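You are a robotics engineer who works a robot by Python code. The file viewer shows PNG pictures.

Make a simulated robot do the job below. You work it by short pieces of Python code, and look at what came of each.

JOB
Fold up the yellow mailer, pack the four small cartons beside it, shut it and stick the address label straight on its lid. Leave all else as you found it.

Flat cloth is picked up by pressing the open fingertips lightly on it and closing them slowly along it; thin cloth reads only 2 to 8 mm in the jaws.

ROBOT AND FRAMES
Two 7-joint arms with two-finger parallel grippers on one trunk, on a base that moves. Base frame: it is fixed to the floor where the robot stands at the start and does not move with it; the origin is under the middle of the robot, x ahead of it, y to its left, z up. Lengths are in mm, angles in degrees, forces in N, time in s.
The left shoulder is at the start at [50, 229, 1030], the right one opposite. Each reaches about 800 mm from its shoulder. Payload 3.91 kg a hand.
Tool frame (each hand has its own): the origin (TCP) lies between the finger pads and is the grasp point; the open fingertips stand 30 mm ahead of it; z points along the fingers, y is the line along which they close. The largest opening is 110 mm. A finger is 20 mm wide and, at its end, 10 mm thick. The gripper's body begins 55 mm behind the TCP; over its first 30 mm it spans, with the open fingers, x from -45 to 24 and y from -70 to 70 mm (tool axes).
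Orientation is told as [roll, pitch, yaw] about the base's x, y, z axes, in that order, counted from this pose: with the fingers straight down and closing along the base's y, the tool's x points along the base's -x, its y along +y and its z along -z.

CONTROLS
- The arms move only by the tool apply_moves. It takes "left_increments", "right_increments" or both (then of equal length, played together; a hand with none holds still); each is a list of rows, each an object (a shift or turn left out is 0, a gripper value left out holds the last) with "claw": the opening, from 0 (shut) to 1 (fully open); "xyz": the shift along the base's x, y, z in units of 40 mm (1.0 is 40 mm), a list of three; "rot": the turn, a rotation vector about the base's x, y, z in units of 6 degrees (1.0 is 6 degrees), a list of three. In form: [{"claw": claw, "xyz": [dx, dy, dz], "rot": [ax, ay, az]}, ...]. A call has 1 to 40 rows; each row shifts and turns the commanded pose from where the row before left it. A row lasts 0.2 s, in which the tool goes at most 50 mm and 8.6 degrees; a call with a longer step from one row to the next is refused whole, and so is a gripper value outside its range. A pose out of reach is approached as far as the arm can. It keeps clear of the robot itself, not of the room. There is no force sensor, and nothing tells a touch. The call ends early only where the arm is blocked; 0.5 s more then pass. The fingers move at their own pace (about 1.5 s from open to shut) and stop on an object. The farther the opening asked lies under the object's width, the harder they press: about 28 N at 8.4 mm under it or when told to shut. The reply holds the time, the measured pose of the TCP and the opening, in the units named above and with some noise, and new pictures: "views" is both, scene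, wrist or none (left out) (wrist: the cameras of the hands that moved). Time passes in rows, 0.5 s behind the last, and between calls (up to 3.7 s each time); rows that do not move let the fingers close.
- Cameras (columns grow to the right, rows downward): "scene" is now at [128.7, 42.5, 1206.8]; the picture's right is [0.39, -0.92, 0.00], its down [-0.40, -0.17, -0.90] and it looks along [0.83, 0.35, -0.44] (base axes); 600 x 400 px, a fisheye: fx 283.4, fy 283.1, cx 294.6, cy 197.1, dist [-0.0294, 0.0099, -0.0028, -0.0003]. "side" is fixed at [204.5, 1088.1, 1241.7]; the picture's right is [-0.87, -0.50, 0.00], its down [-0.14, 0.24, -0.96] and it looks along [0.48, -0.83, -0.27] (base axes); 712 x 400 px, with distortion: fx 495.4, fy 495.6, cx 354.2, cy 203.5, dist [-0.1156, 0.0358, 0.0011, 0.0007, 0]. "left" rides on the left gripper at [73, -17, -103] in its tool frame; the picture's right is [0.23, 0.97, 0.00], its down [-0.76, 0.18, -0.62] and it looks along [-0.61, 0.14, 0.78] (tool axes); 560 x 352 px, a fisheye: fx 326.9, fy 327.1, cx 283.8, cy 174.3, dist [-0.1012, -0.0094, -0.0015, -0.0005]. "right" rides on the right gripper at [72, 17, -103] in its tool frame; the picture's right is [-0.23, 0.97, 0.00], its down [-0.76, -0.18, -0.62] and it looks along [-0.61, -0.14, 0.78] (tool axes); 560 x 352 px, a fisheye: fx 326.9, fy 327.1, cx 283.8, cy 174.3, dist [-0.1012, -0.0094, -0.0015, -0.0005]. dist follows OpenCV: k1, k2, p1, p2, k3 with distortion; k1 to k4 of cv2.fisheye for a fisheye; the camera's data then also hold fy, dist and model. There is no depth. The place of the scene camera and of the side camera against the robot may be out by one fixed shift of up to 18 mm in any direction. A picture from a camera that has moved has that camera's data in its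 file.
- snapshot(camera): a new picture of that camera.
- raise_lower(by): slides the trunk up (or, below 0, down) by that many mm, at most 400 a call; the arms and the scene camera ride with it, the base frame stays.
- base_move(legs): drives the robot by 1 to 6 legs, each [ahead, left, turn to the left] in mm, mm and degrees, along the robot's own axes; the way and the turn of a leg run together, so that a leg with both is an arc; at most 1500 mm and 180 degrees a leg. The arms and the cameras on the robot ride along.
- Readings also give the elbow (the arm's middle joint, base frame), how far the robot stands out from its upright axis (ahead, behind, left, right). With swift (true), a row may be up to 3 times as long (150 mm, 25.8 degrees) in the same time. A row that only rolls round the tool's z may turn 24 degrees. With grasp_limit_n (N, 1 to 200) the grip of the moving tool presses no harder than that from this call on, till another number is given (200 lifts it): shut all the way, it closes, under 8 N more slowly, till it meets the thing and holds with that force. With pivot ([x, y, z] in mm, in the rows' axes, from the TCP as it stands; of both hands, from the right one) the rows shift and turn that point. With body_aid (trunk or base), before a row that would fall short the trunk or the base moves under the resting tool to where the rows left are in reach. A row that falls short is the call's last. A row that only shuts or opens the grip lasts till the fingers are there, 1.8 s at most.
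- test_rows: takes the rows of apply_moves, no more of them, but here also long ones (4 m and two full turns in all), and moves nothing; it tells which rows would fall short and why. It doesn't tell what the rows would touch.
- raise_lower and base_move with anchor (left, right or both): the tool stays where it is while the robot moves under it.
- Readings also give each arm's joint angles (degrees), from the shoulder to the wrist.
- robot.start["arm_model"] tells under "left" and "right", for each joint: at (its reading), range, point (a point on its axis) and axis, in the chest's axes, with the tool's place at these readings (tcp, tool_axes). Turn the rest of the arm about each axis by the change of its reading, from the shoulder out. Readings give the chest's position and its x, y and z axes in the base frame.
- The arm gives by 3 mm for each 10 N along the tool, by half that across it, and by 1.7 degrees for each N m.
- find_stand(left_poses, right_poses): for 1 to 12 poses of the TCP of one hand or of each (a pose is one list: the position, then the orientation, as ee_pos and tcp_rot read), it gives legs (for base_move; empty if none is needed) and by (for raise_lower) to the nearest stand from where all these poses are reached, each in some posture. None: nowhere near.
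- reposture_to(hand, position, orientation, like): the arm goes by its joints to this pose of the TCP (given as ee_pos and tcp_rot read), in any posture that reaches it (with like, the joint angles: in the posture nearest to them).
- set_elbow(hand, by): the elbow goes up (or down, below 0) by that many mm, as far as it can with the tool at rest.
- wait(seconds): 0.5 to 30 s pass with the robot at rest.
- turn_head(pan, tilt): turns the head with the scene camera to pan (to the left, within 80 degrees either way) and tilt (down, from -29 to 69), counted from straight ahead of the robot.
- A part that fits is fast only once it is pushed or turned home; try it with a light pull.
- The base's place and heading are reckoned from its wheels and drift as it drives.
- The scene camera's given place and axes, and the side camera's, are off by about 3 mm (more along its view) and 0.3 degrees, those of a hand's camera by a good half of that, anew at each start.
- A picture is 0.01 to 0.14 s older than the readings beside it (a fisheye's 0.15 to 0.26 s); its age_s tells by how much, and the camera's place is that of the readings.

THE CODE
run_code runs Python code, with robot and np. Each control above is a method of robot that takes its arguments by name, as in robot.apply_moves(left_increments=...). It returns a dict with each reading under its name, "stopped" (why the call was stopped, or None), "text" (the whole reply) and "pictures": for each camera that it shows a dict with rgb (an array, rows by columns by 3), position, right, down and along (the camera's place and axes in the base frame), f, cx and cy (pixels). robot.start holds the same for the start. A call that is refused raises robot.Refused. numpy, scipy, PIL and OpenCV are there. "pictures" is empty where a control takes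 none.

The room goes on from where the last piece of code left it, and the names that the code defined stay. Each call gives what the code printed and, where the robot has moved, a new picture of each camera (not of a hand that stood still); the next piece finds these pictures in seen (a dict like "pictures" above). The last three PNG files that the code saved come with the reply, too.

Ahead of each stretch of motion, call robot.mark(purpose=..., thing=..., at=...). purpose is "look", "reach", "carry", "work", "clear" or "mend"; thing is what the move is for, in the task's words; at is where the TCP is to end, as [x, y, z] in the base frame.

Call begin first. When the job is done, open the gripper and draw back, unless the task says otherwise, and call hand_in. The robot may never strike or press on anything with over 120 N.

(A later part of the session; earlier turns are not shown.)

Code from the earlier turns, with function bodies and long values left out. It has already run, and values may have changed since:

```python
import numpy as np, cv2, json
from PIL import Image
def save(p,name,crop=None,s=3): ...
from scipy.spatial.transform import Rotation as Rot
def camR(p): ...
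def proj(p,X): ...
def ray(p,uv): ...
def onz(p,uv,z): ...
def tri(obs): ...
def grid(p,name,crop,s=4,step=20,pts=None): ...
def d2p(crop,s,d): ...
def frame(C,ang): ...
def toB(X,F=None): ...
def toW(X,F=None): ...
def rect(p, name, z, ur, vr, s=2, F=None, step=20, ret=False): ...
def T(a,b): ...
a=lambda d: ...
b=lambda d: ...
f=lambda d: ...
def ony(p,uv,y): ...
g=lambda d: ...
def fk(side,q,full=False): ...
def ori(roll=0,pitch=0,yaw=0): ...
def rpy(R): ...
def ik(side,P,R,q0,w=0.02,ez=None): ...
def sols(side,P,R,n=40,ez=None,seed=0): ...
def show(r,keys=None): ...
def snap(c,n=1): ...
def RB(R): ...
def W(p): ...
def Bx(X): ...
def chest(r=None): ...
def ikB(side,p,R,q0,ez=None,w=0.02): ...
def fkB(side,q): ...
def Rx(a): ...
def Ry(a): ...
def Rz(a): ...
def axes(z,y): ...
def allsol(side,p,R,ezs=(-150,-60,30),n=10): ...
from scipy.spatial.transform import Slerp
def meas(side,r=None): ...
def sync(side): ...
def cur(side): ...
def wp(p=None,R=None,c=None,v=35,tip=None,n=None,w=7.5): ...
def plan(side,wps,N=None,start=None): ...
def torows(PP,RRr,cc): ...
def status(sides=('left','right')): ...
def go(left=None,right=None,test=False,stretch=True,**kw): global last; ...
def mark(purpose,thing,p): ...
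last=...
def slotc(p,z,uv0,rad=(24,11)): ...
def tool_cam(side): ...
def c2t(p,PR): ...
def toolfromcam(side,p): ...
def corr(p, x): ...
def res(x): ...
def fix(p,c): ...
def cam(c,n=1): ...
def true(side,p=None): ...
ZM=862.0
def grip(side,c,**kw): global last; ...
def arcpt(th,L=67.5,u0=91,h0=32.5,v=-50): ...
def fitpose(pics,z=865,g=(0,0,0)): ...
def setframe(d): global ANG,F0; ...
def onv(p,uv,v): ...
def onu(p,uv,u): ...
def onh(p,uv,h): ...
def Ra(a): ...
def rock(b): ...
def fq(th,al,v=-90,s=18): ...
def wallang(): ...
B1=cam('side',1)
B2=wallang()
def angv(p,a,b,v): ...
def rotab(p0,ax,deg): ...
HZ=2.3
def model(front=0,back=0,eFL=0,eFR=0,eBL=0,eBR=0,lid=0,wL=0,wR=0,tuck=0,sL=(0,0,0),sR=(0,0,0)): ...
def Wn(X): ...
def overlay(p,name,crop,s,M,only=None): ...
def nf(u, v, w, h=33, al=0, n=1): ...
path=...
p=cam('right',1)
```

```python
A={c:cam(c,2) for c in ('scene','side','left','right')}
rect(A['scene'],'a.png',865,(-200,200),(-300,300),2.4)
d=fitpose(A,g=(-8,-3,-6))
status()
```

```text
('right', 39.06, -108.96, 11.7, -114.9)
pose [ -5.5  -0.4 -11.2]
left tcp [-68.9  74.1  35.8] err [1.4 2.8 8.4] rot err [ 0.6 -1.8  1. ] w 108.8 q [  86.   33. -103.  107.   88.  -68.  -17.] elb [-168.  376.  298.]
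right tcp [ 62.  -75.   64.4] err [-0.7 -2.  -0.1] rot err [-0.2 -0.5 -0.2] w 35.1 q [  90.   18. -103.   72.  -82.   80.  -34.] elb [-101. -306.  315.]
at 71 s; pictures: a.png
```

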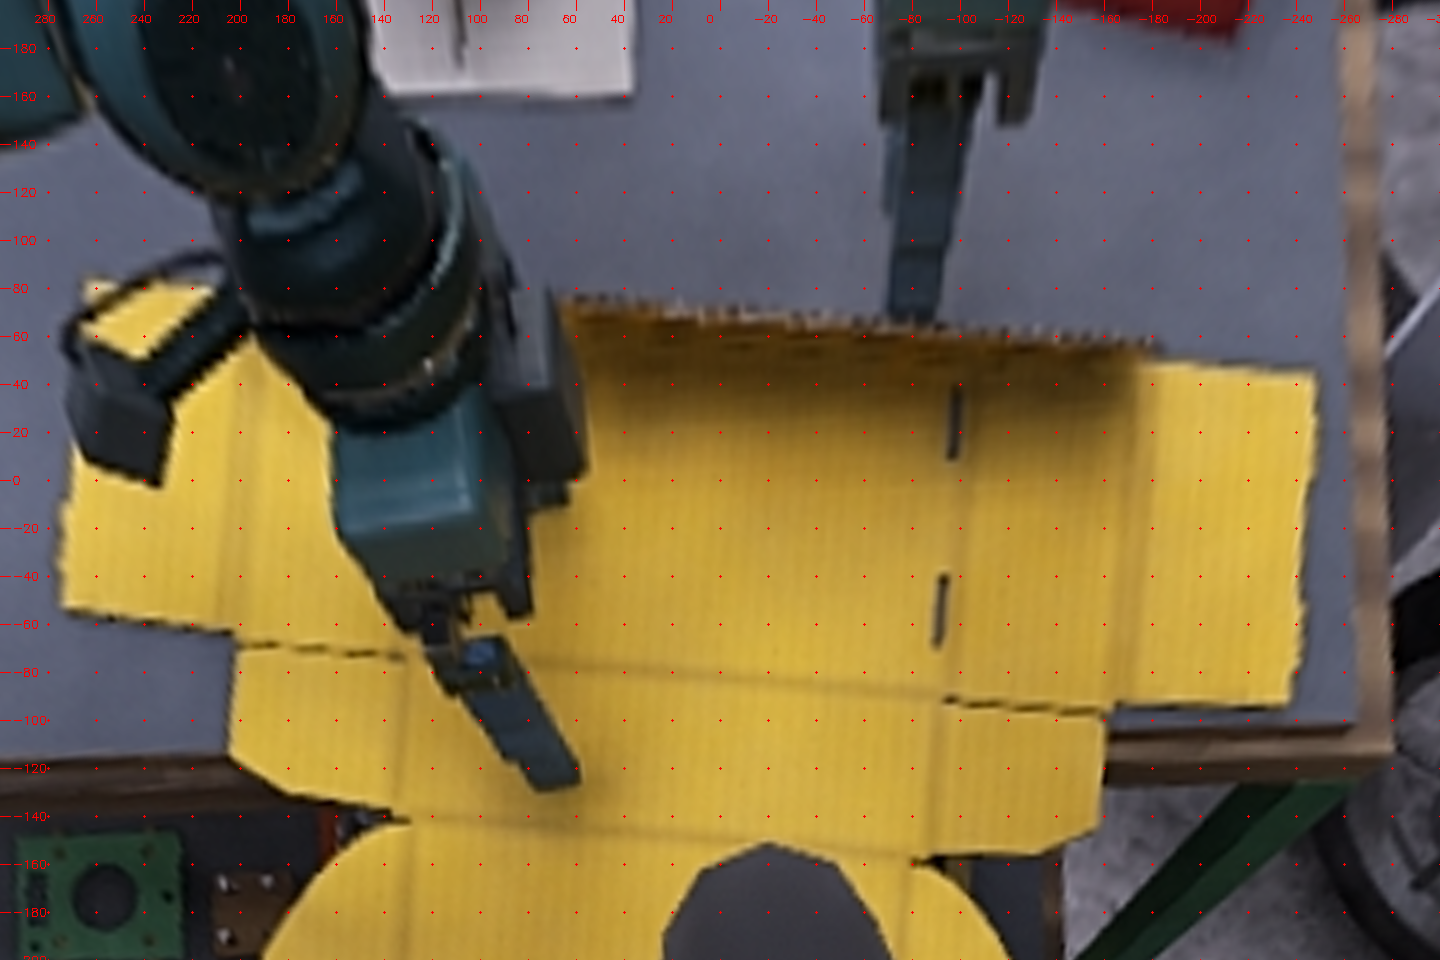

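```python
d=fitpose(A,g=(-6.8,13.7,-4.3)); setframe(d)
print(cur('left')[0],cur('right')[0])
mark('mend','yellow mailer far right ear',[112,-163,40])
go(right=[nf(75,-88,30,44,al=5,n=1.5),nf(104,-110,20,40,al=8,n=1.5),nf(104,-150,14,20,al=10,n=1.5),nf(102,-163,14,9,al=10,n=1.5)])
B2=cam('side',2); overlay(B2,'b.png',(250,190,450,330),6,model(front=76,eFL=-12,eFR=-7))
overlay(cam('right',1),'a.png',(120,0,460,240),4,model(front=76,eFL=-12,eFR=-7),['front','eFR','oR','base'])
```

```text
('scene', -39.06, -108.96, -54.2, -92.0)
('side', -39.06, 108.96, -37.8, 126.8)
('side', 39.06, -108.96, 34.5, -98.1)
('side', 39.06, 108.96, 50.1, 119.5)
('right', -39.06, -108.96, -56.5, -92.4)
('right', 39.06, -108.96, 16.4, -98.9)
pose [-6.8 13.6 -4.9]
[-68.1  52.2  27.4] [ 76.6 -80.4  64.5]
t 72.3 6 rows
right tcp [ 117.  -164.5   34.5] err [-2.  -1.5 -2. ] rot err [-0.2  0.1  0.1] w 14.2 q [  86.   22. -102.   58.  -79.   84.  -47.] elb [ -73. -352.  292.]
at 72 s; pictures: scene, right, side, b.png, a.png
```

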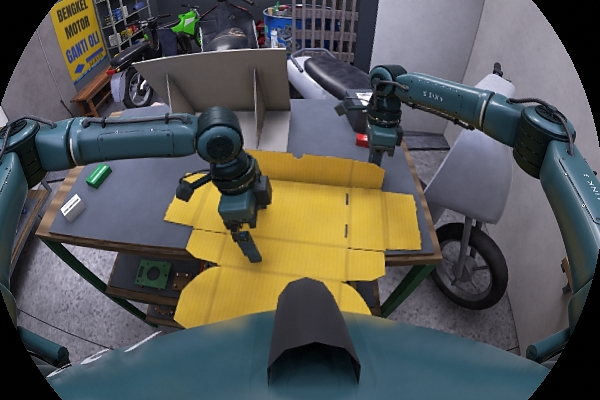

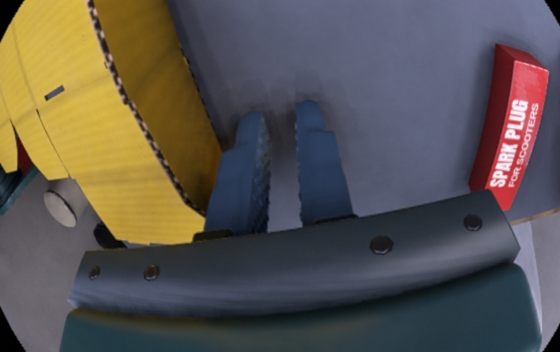

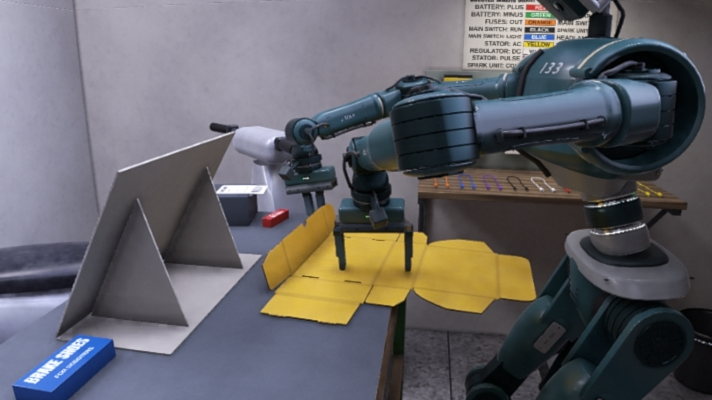

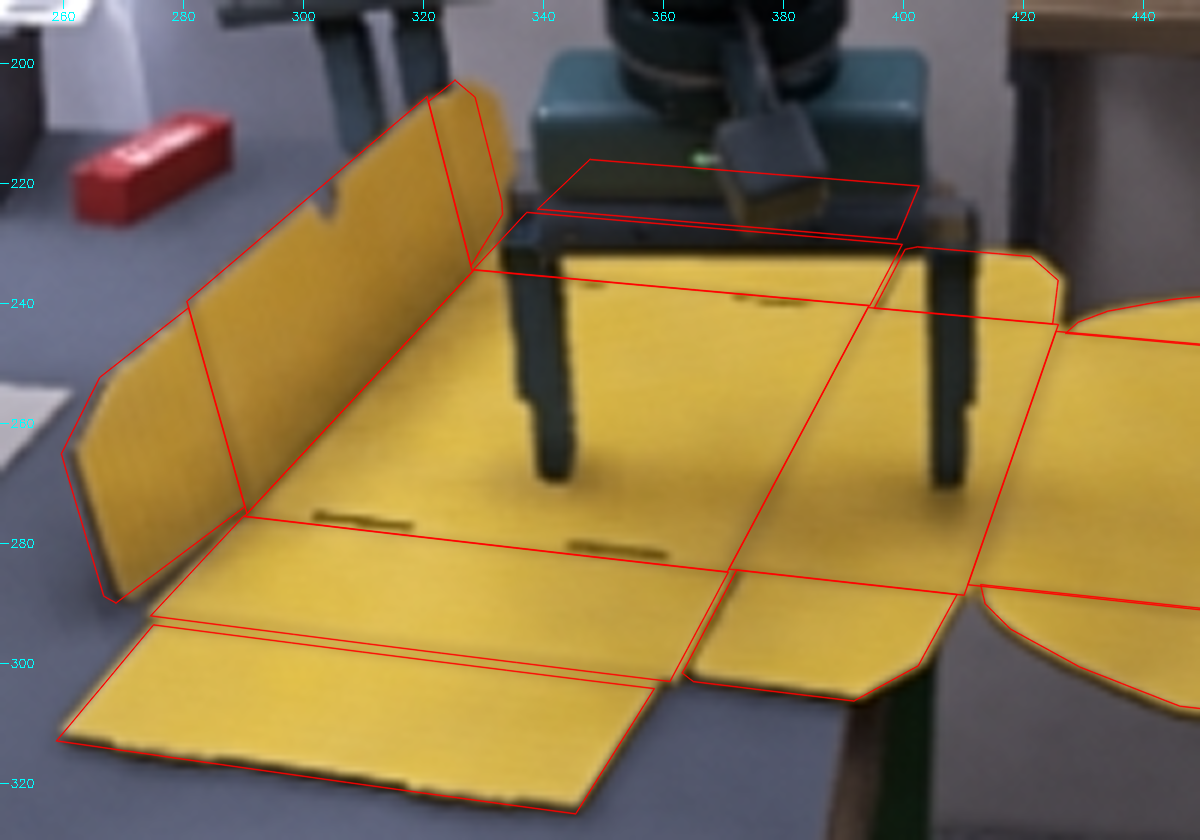

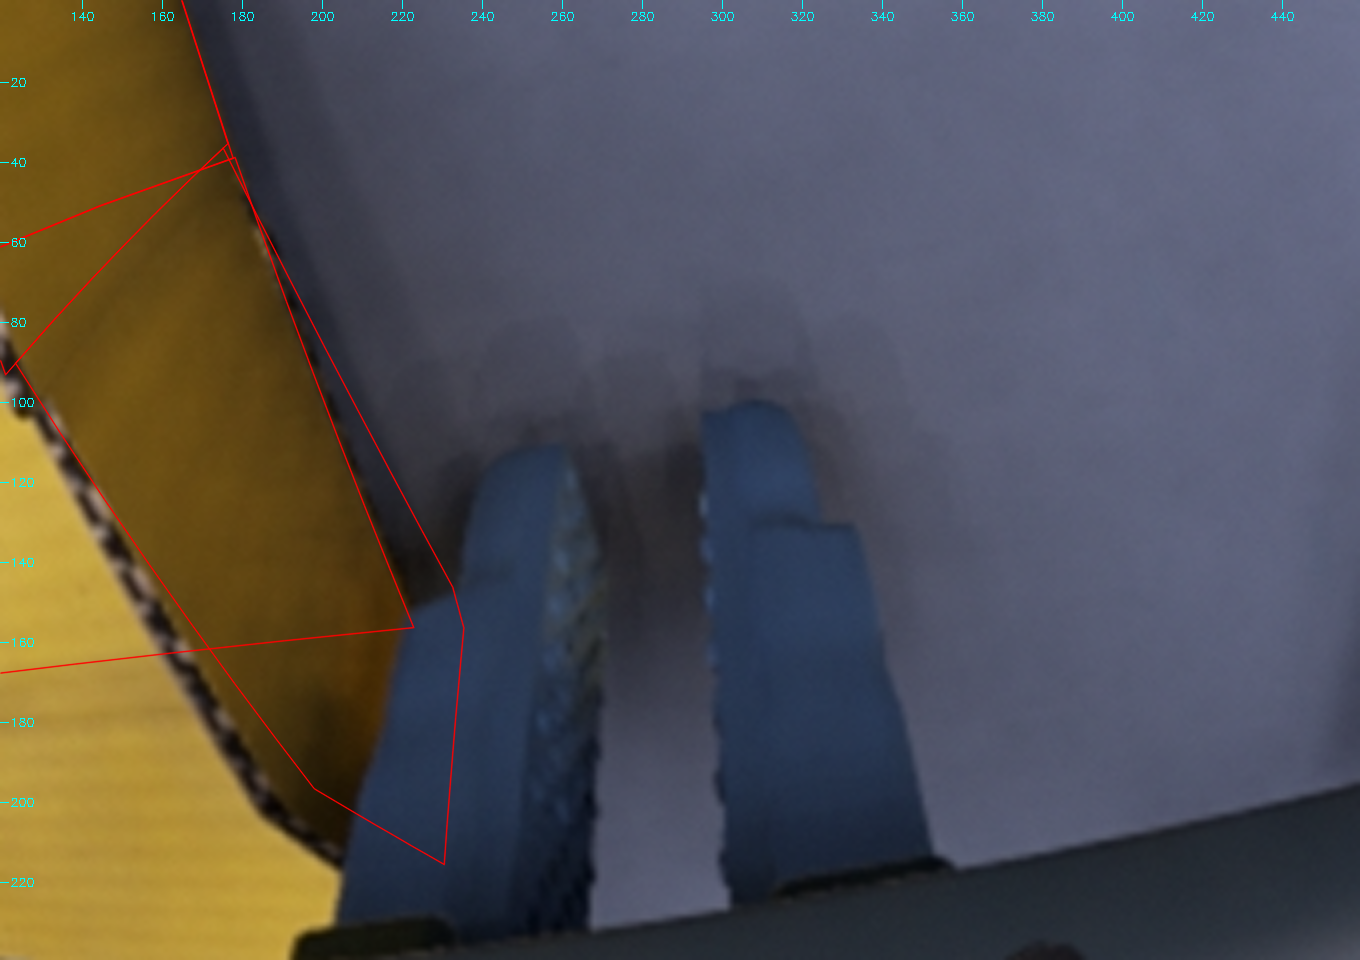

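```python
mark('work','yellow mailer far right ear',[70,-135,55])
go(right=[nf(84,-163,14,12,al=16,n=1.5),nf(68,-163,14,12,al=16,n=1.2),nf(54,-157,14,12,al=16,n=1.2),nf(41,-147,20,14,al=14,n=1.2),nf(31,-135,64,24,al=10,n=3.5)])
overlay(cam('scene',2),'b.png',(260,110,440,240),7,model(front=80,eFL=-7,eFR=78),['front','eFR','oR'])
overlay(cam('right',1),'a.png',(120,0,460,240),4,model(front=80,eFL=-12,eFR=78),['front','eFR'])
```

```text
t 74.5 9 rows
right tcp [  71.6 -133.2   47. ] err [-1.1  1.8 -0.1] rot err [ 0.1 -0.1 -0. ] w 63.8 q [  88.   25. -103.   73.  -79.   81.  -36.] elb [ -73. -363.  304.]
at 75 s; pictures: scene, right, side, b.png, a.png
```

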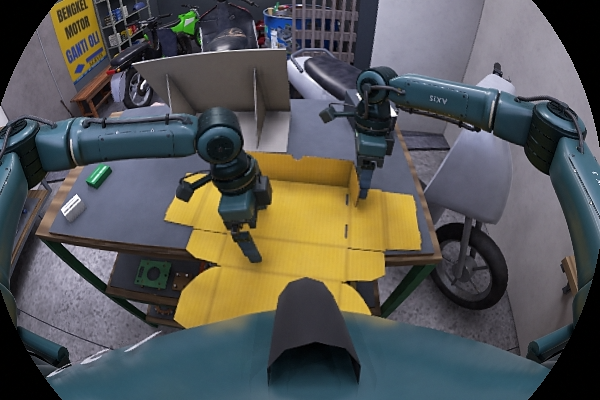

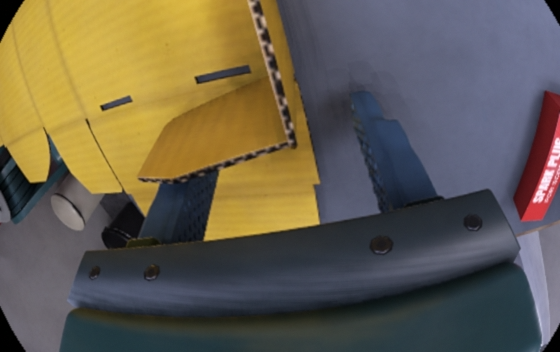

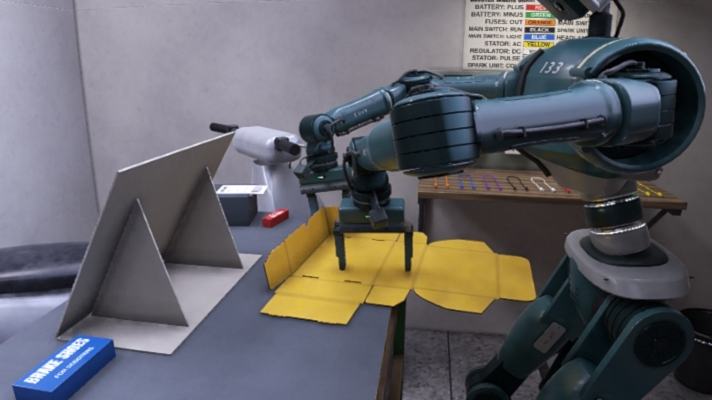

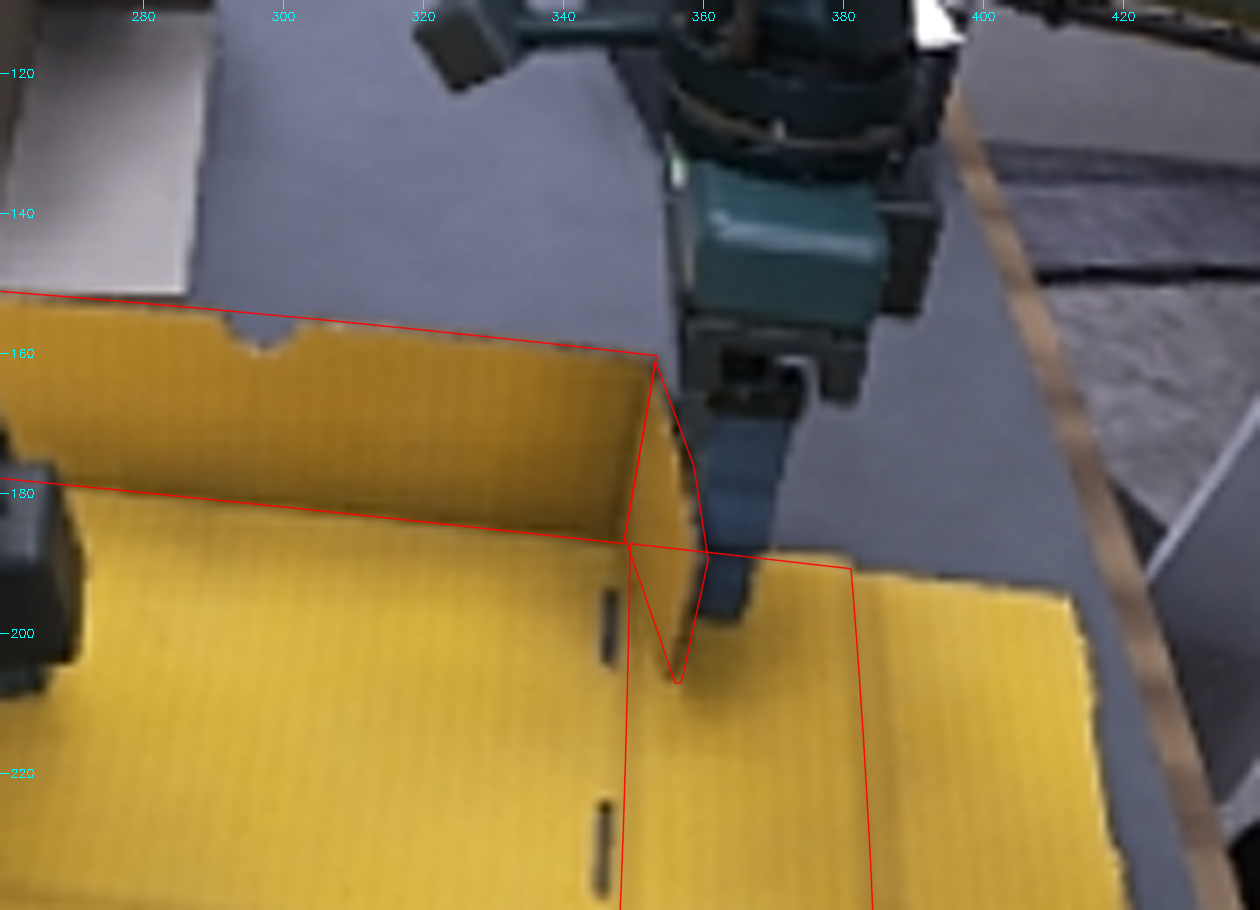

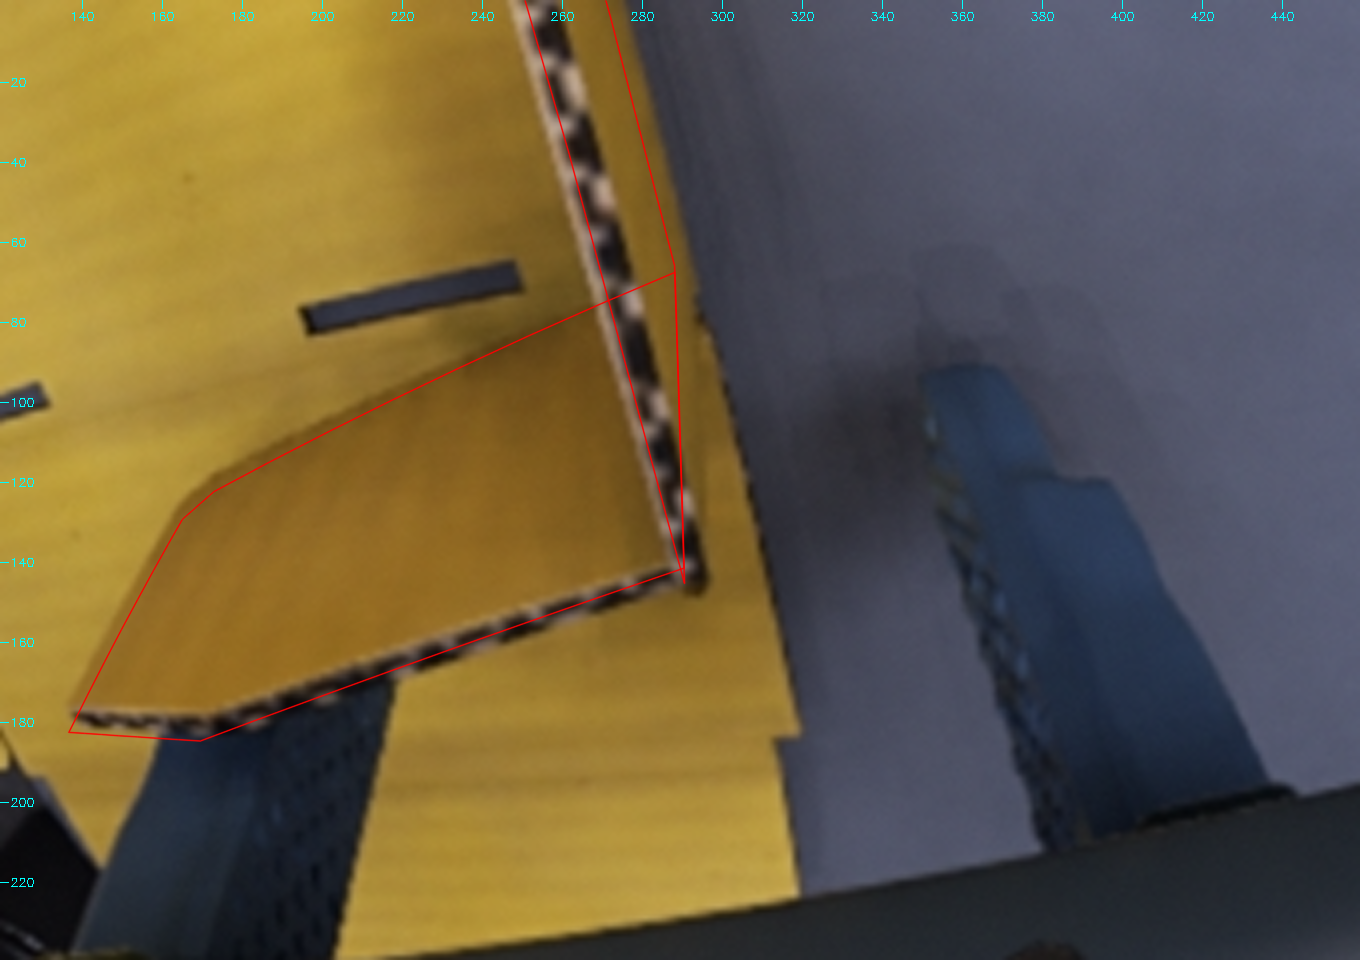

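```python
mark('work','yellow mailer far right ear',[66,-75,52])
go(right=[nf(28,-118,66,26,al=9,n=1.2),nf(30,-100,64,26,al=8,n=1.2),nf(35,-84,54,26,al=8,n=1.2),wp([77.5,-76,21],Ra(8),c=30,tip=[0,15,30],n=2.4)])
overlay(cam('scene',2),'b.png',(260,110,440,240),7,model(front=82,eFL=-7,eFR=148),['front','eFR','oR'])
overlay(cam('right',1),'a.png',(120,0,460,240),4,model(front=82,eFL=-12,eFR=148),['front','eFR'])
```

```text
t 76.1 6 rows
right tcp [ 66.1 -77.9  52. ] err [-0.8 -1.9 -0.8] rot err [-0.1 -0.3 -0.2] w 28.2 q [  88.   17. -103.   70.  -80.   81.  -30.] elb [ -64. -323.  308.]
at 76 s; pictures: scene, right, side, b.png, a.png
```

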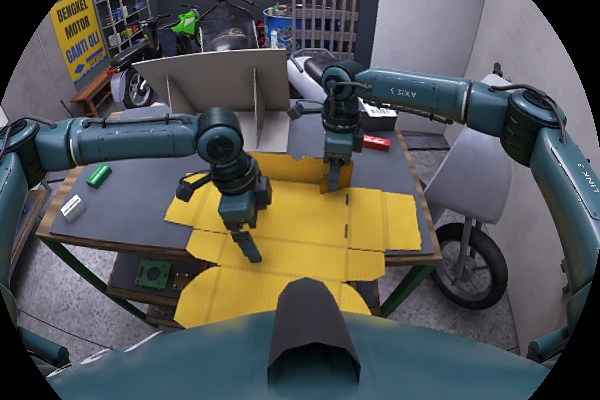

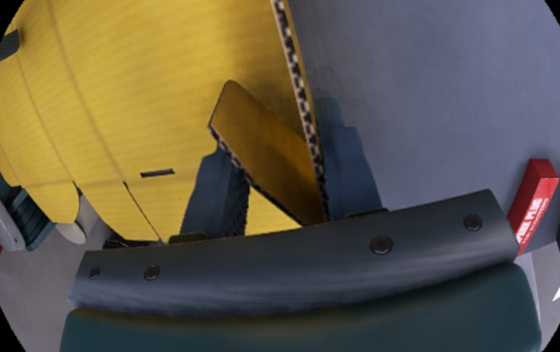

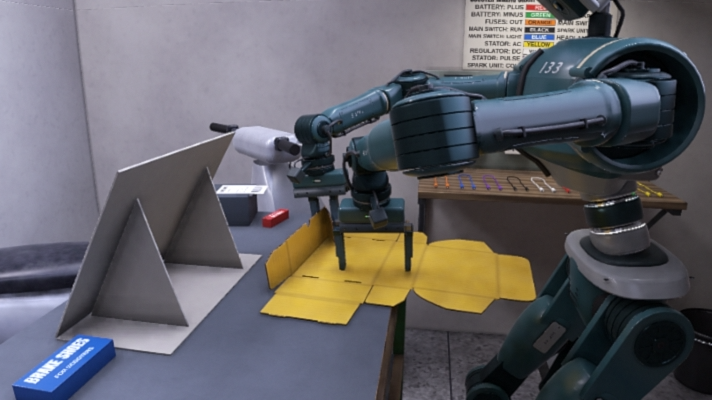

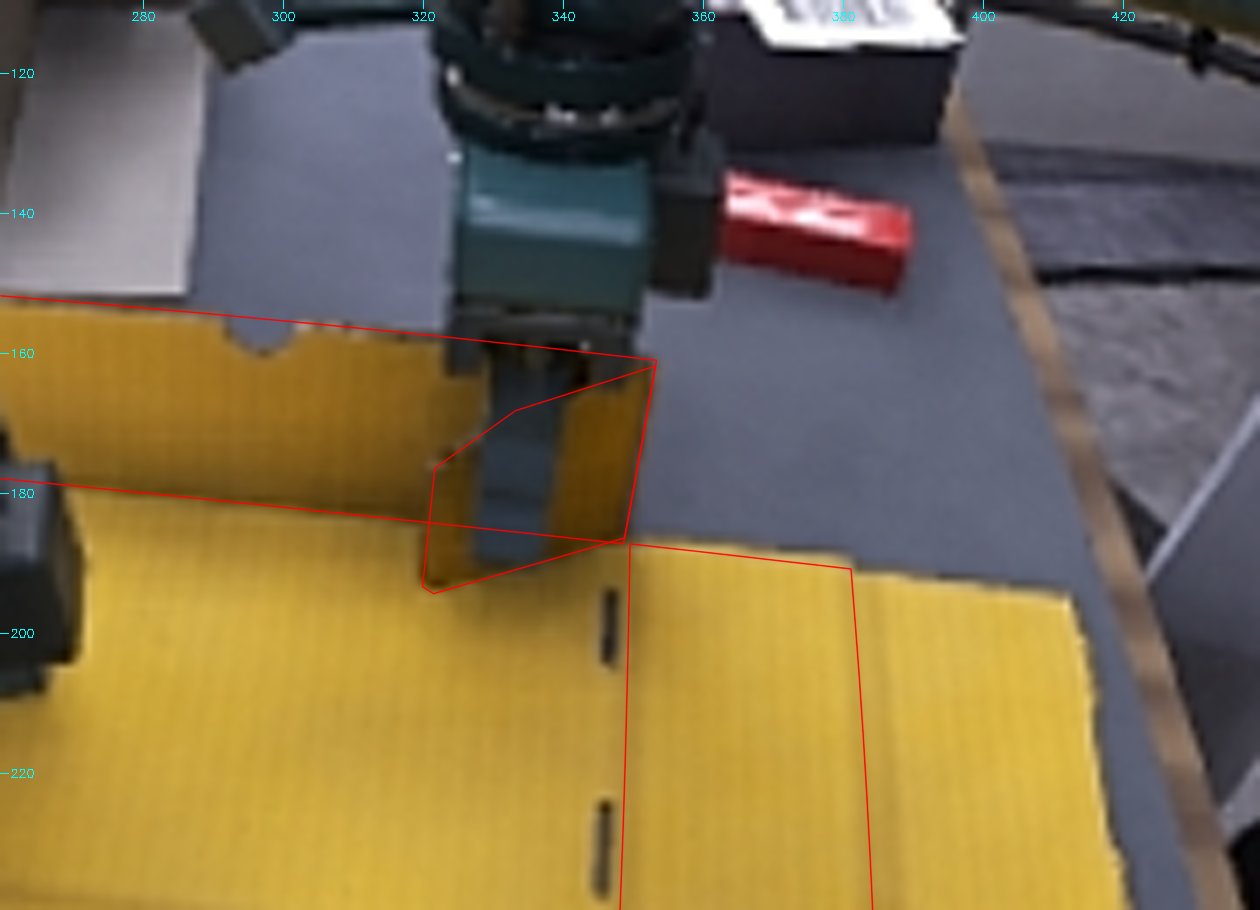

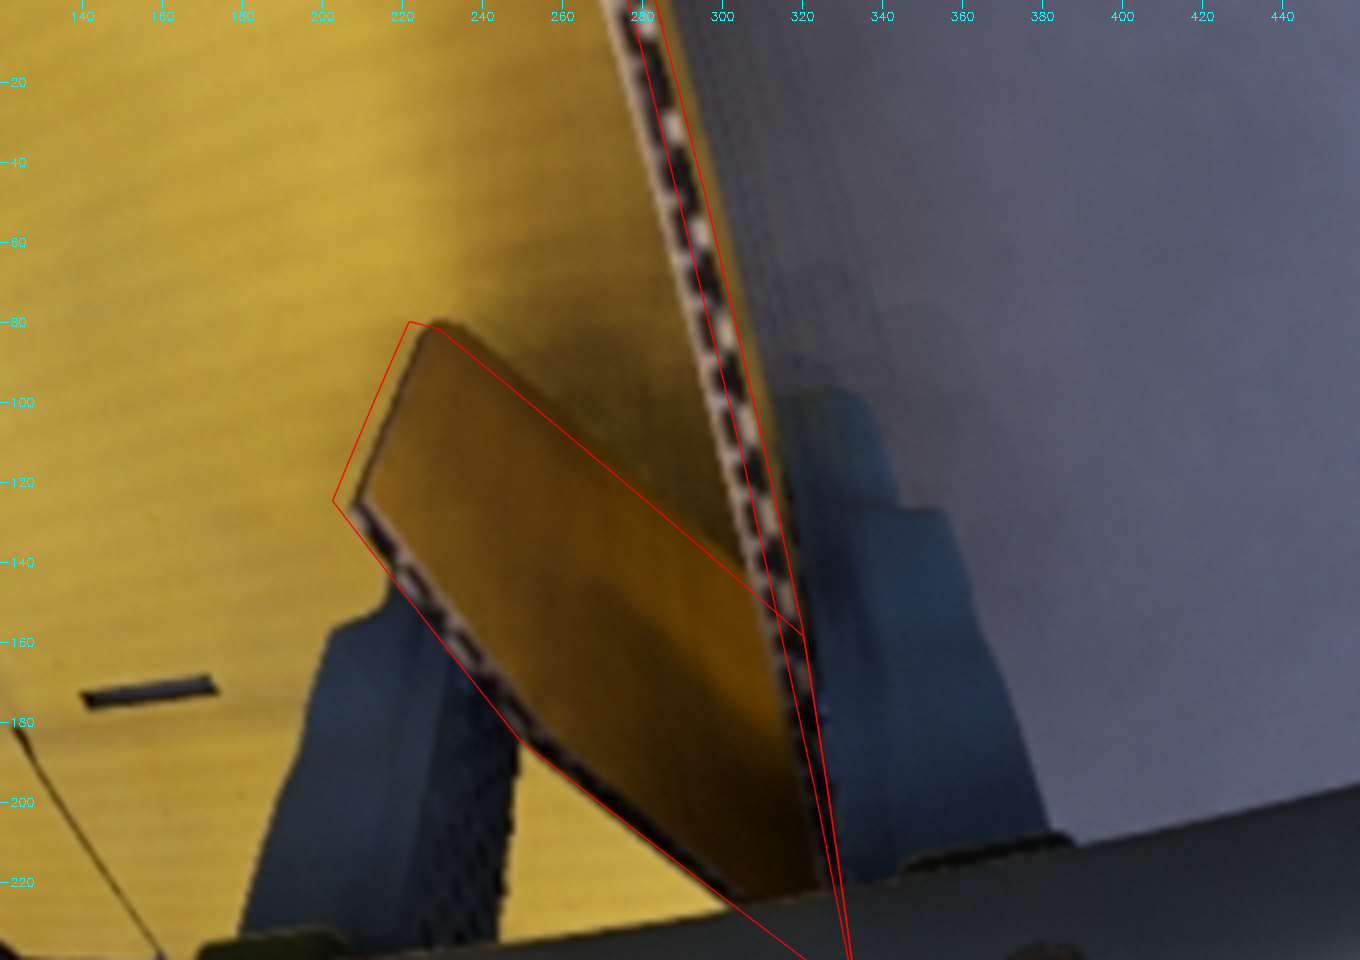

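```python
go(right=[wp([77.5,-76,21],Ra(8),c=22,tip=[0,11,30],n=2)])
mark('clear','yellow mailer far right ear',[55,-170,75])
go(right=[nf(36,-86,56,26,al=8,n=2.5),nf(29,-104,64,28,al=7,n=1),nf(27,-130,64,36,al=5,n=1),nf(22,-170,50,52,al=0,n=1.5)])
overlay(cam('scene',2),'b.png',(260,110,440,240),7,model(front=76,eFL=-7,eFR=80),['front','eFR','oR'])
overlay(cam('right',1),'a.png',(120,0,460,240),4,model(front=76,eFL=-12,eFR=80),['front','eFR'])
```

```text
t 76.8 2 rows
right tcp [ 68.8 -75.3  50.3] err [-2.   0.7 -1.9] rot err [-0.4 -0.1 -0.1] w 21.7 q [  88.   16. -103.   69.  -80.   81.  -31.] elb [ -65. -319.  304.]
t 78.6 6 rows
right tcp [  51.2 -169.8   81.9] err [-0.8  0.2 -0.1] rot err [0.  0.  0.2] w 49.9 q [  94.   37. -104.   94.  -88.   78.  -26.] elb [ -94. -426.  331.]
at 79 s; pictures: scene, right, side, b.png, a.png
```

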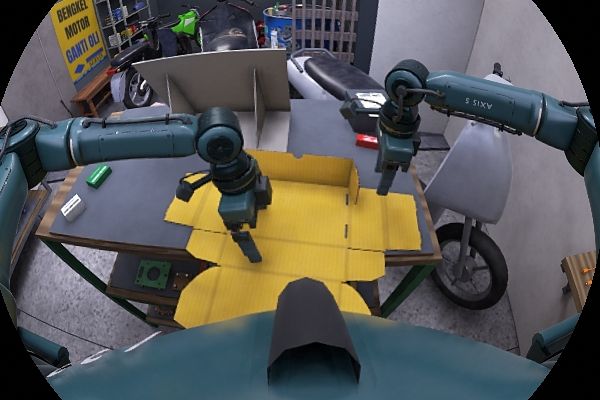

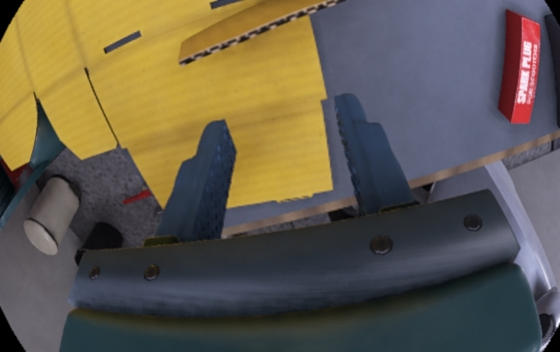

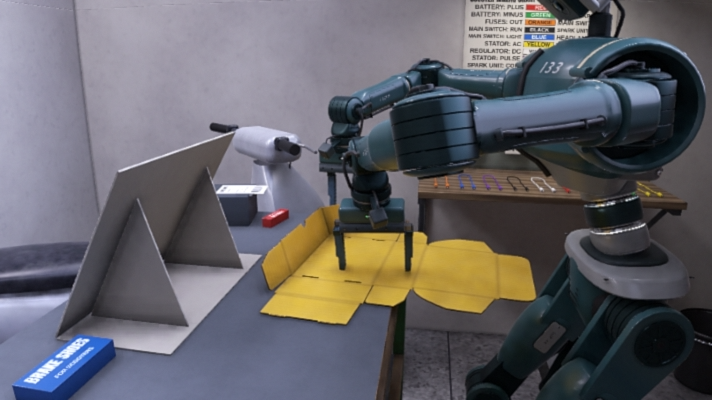

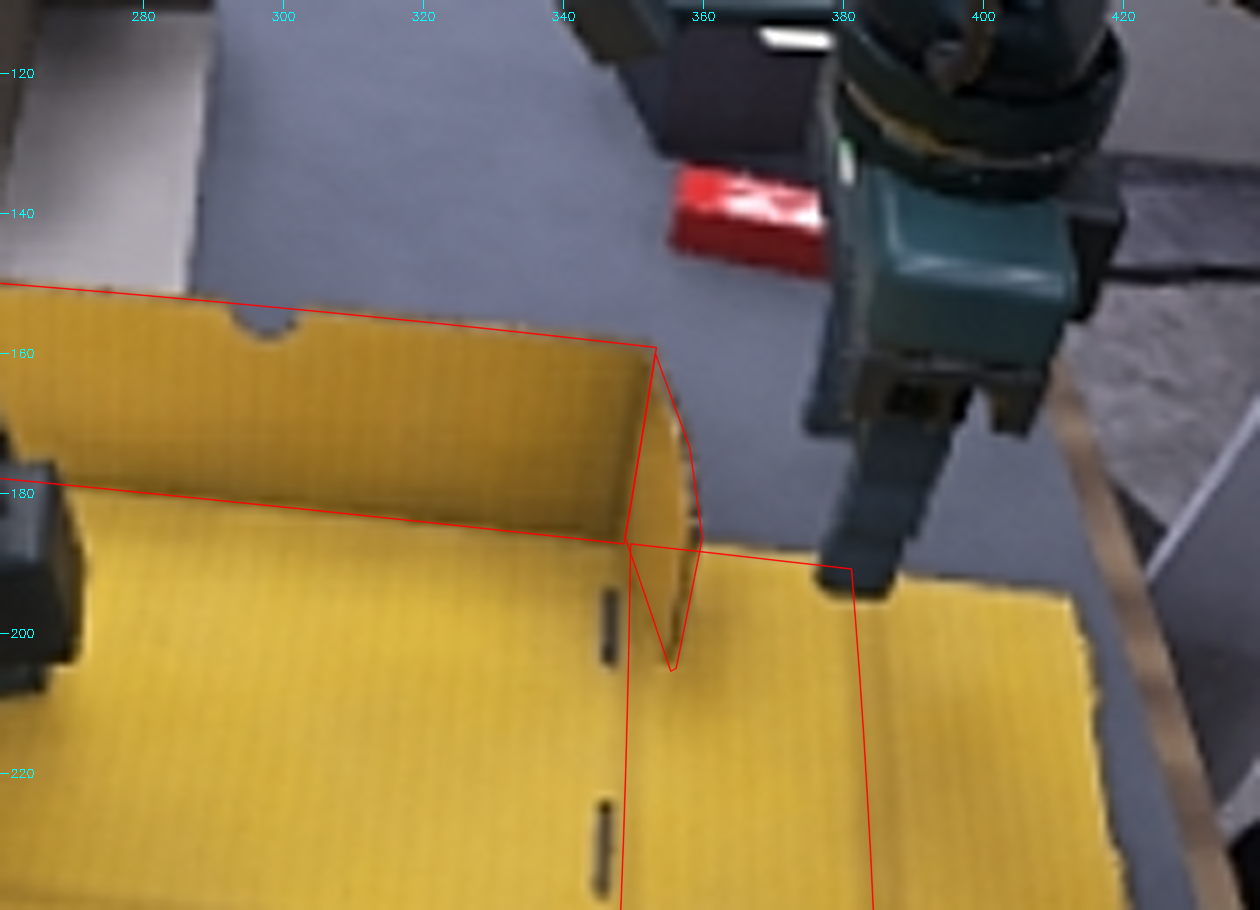

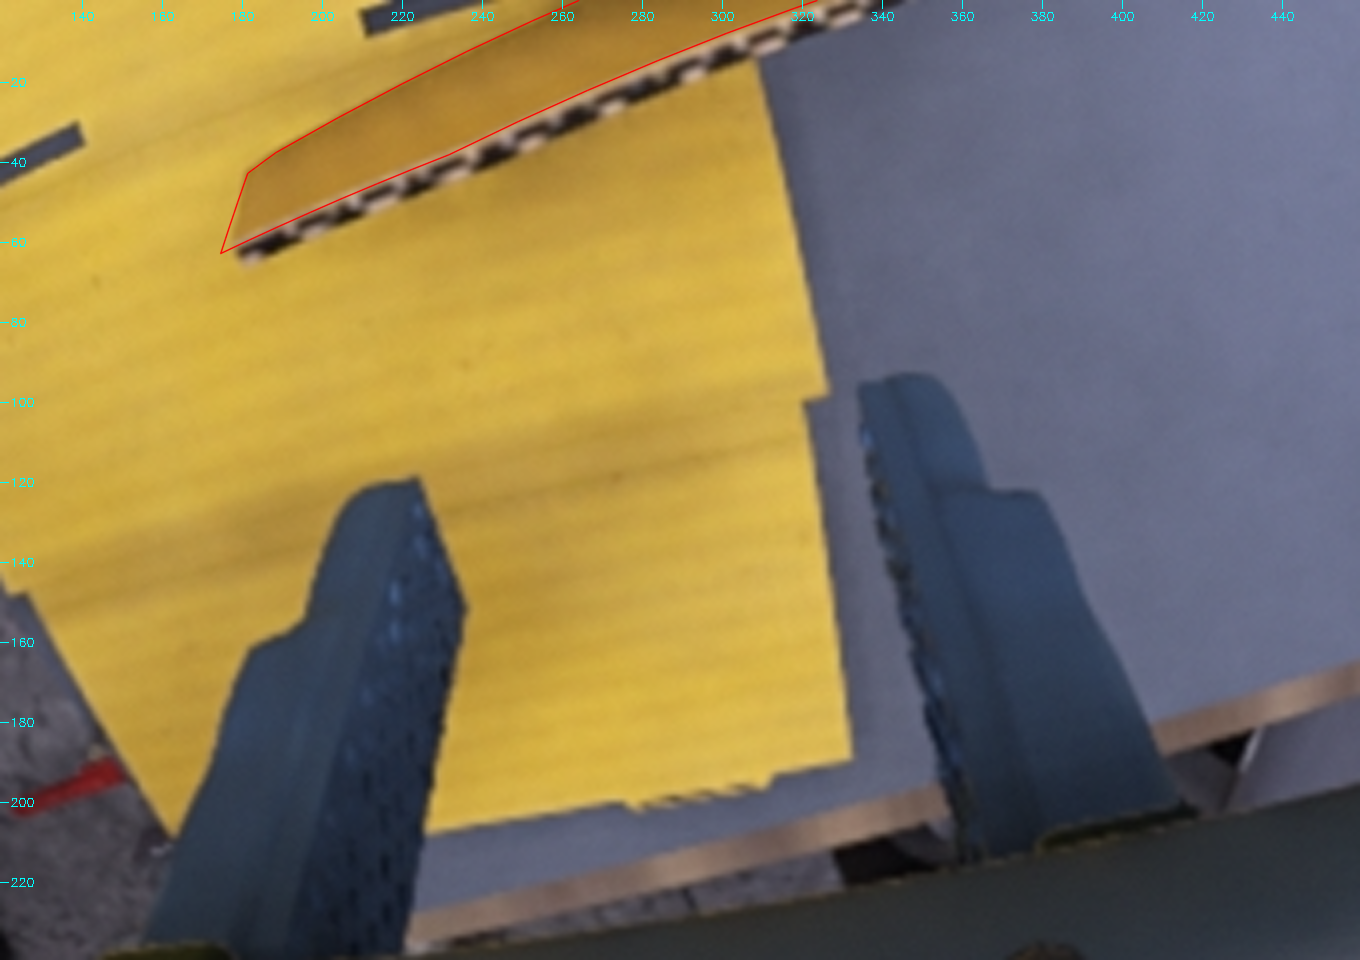

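```python
RLID=axes([0,1,0],[0,0,-1])
def slerp(Ra_,Rb_,s): return Slerp([0,1],Rot.from_matrix([Ra_,Rb_]))(s).as_matrix()
path=[wp([-50,-205,140],slerp(Ra(0),RLID,.3),c=44,v=38,w=8),wp([-190,-225,120],slerp(Ra(0),RLID,.7),v=38,w=8),wp([-255,-218,35],slerp(Ra(0),RLID,.95),w=8),wp([-255,-203,-1],RLID,n=1.6)]
go(right=path,test=True)
pl=plan('right',path)
# lowest points of body and camera against the table edge
box=np.array([[x,y,z] for x in (-50,24) for y in (-70,70) for z in (-55,-120)]+[[95,17,-103],[73,40,-90],[73,-5,-90]]+[[0,y,30] for y in (-32,32)])
for P_,R_ in zip(*pl[:2]):
    X=Bx(P_+box@R_.T); m=X[:,0]>-150; print(Bx(P_), X[m,2].min().round() if m.any() else None)
```

```text
16 rows; every row is in reach
[  52. -170.   82.] 52.0
[  29.7 -179.3  101.1] 69.0
[   7.4 -187.8  118.1] 83.0
[ -15.1 -195.4  131.3] 95.0
[ -37.7 -202.   138.8] 101.0
[ -60.5 -207.4  139.9] 100.0
[ -84.3 -212.6  138.7] 98.0
[-108.7 -217.4  136.4] 95.0
[-132.9 -221.4  133.1] 92.0
[-156.2 -224.1  128.7] 88.0
[-178.  -225.3  123.5] 97.0
[-198.1 -224.5  116.2] 80.0
[-219.6 -222.5   97.6] 100.0
[-239.4 -220.3   71.3] 60.0
[-252.7 -218.5   44.2] 45.0
[-256.3 -214.7   21.3] None
[-255. -203.   -1.] None
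at 79 s; pictures: scene, side
```

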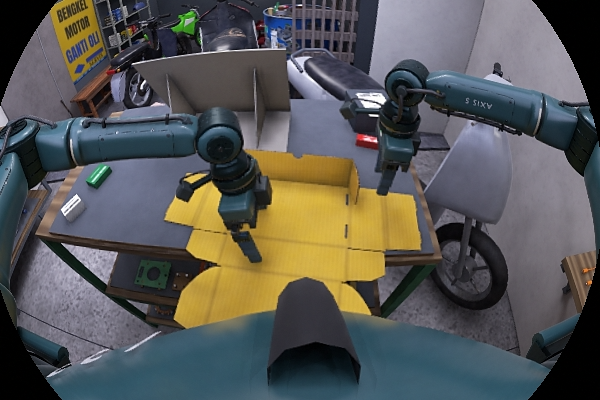

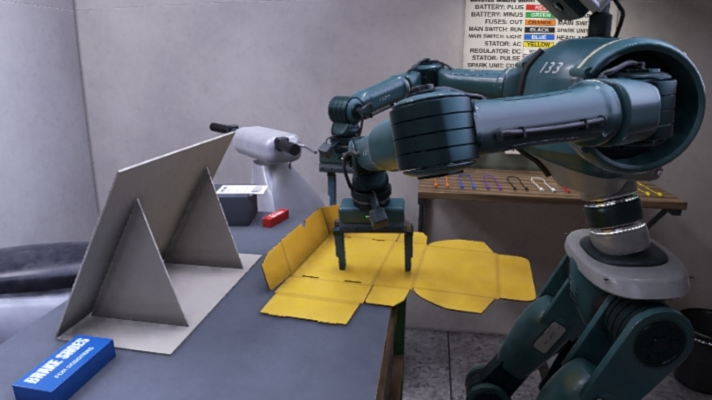

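```python
mark('reach','yellow mailer lid',[-255,-117,-1])
go(right=path)
p=cam('right',2)
M=model(front=76,eFL=-7,eFR=81,lid=-1.5)
overlay(p,'a.png',(0,0,560,280),3,M)
overlay(cam('side',2),'b.png',(380,190,600,340),5,M)
```

```text
t 83.1 16 rows
right tcp [-257.5 -202.1   -2.1] err [-2.5  0.9 -1.1] rot err [-0.  -0.   0.1] w 43.6 q [  44.   74. -120.  117.   21.   49.  -88.] elb [-267. -575.  236.]
at 83 s; pictures: scene, right, side, a.png, b.png
```

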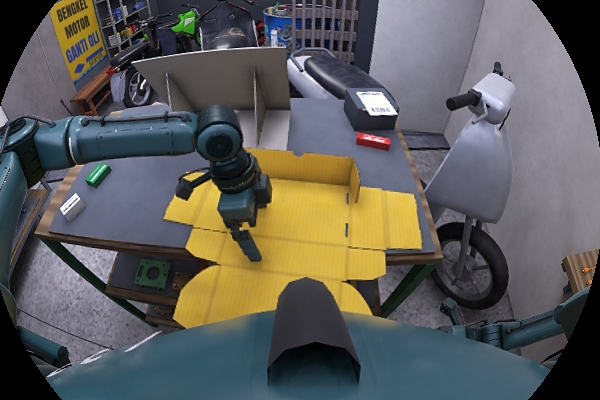

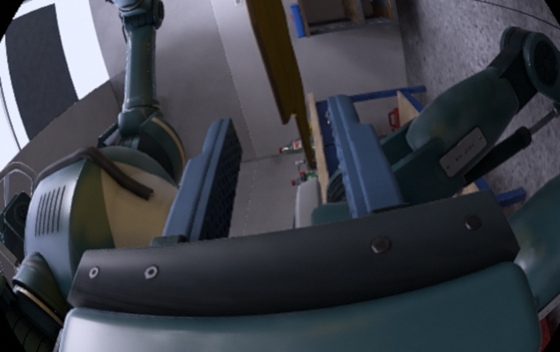

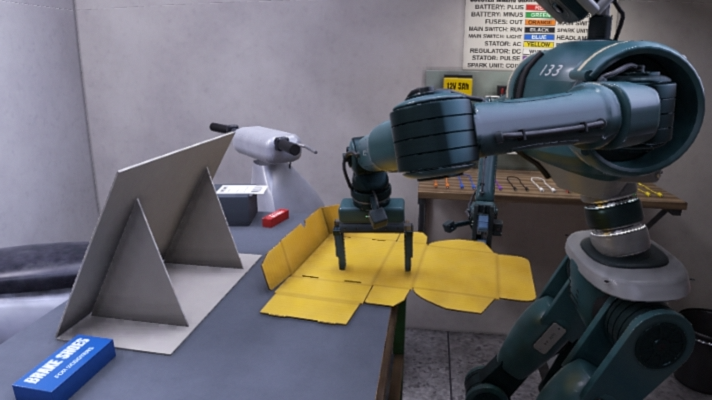

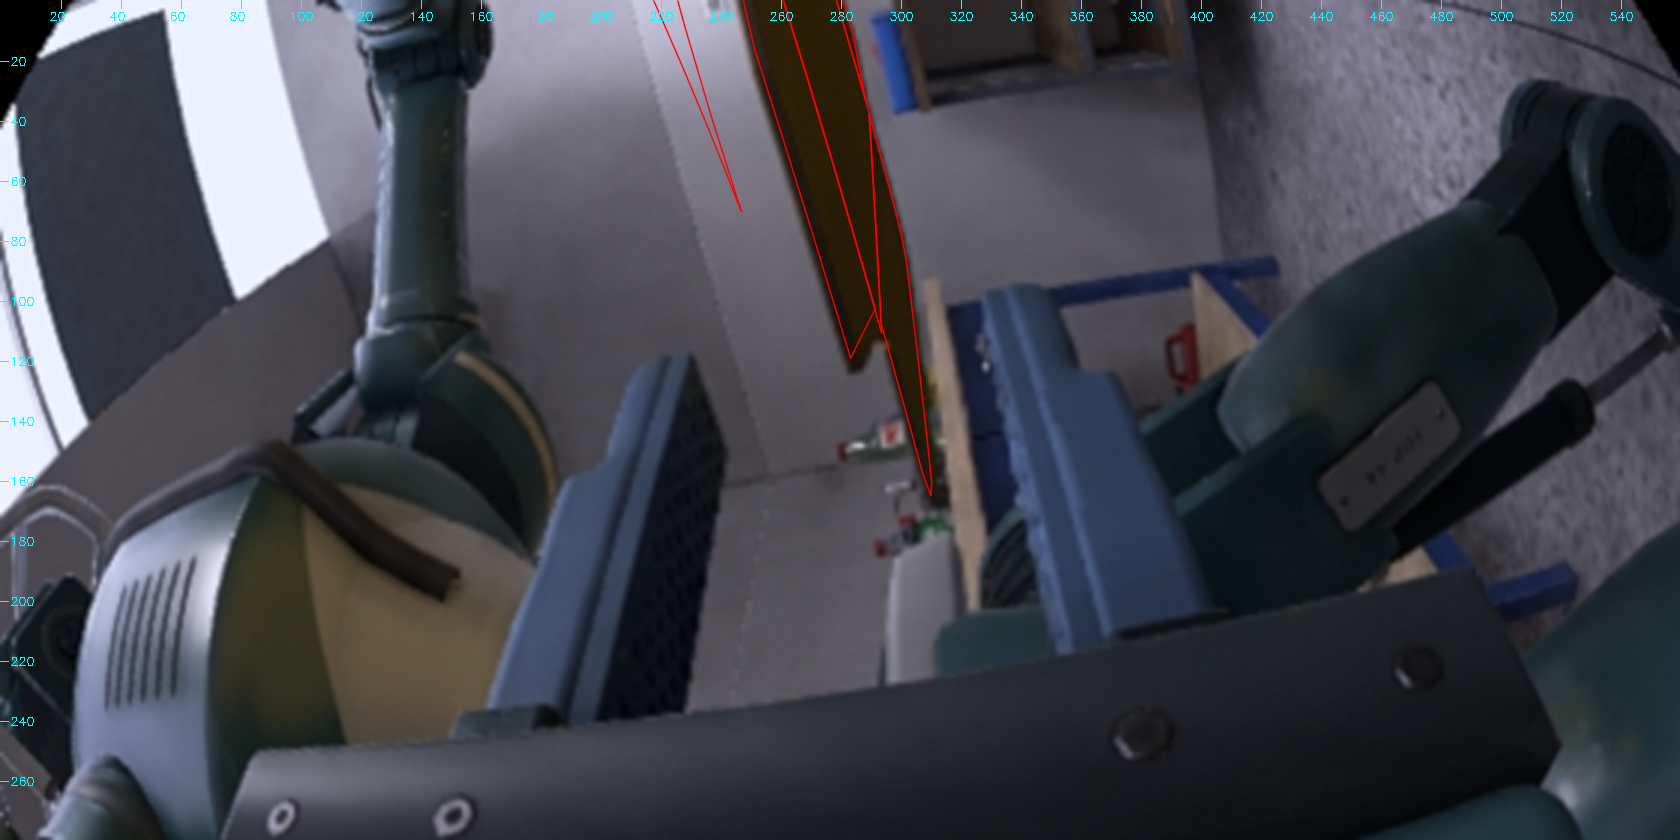

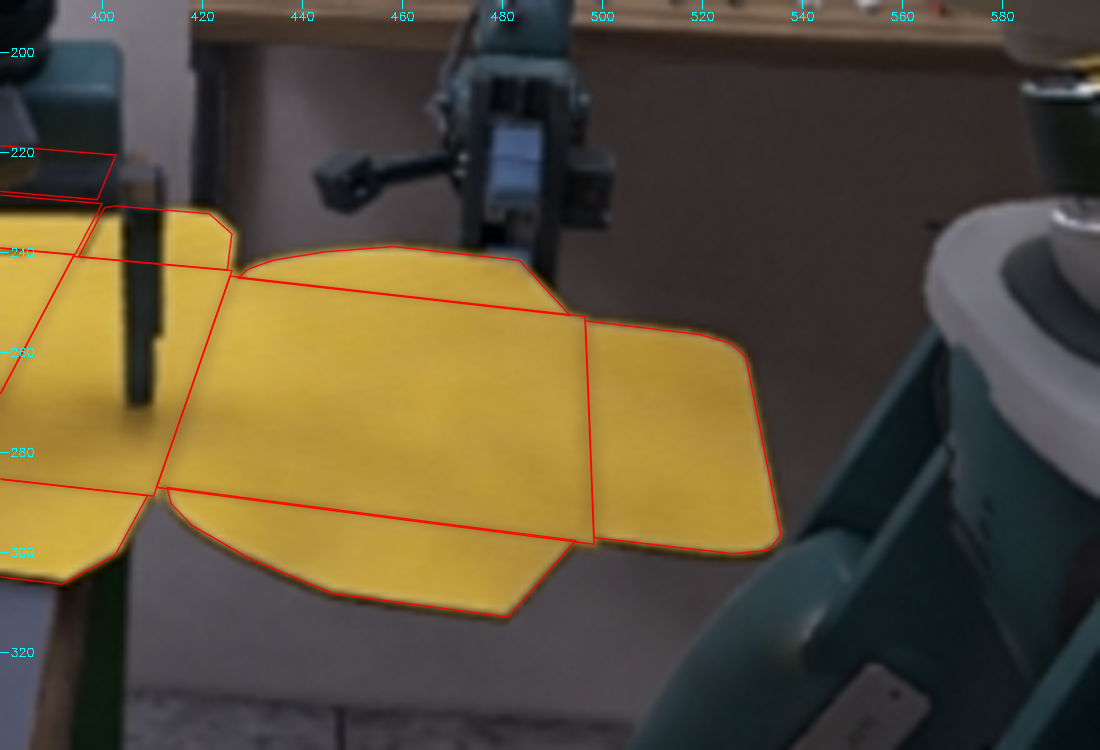

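```python
go(right=[wp([-255,-150,-0.5],RLID,c=26,n=2),wp([-255,-117,-0.5],RLID,c=14,n=2)])
grip('right',0)
Sc=cam('scene',3)
rect(Sc,'a.png',863,(-160,300),(-340,340),2.2)
```

```text
t 84.2 4 rows
right tcp [-255.7 -115.9   -1.4] err [-0.7  1.1 -0.9] rot err [0.2 0.1 0.2] w 14.2 q [  40.   61. -113.  119.   32.   36.  -97.] elb [-239. -542.  186.]
t 84.8 None
right tcp [-256.8 -116.3   -0.2] err [-1.8  0.7  0.3] rot err [ 0.2 -0.2 -0.1] w 2.8 q [  39.   62. -113.  120.   33.   36.  -98.] elb [-239. -541.  187.]
at 85 s; pictures: scene, right, side, a.png
```

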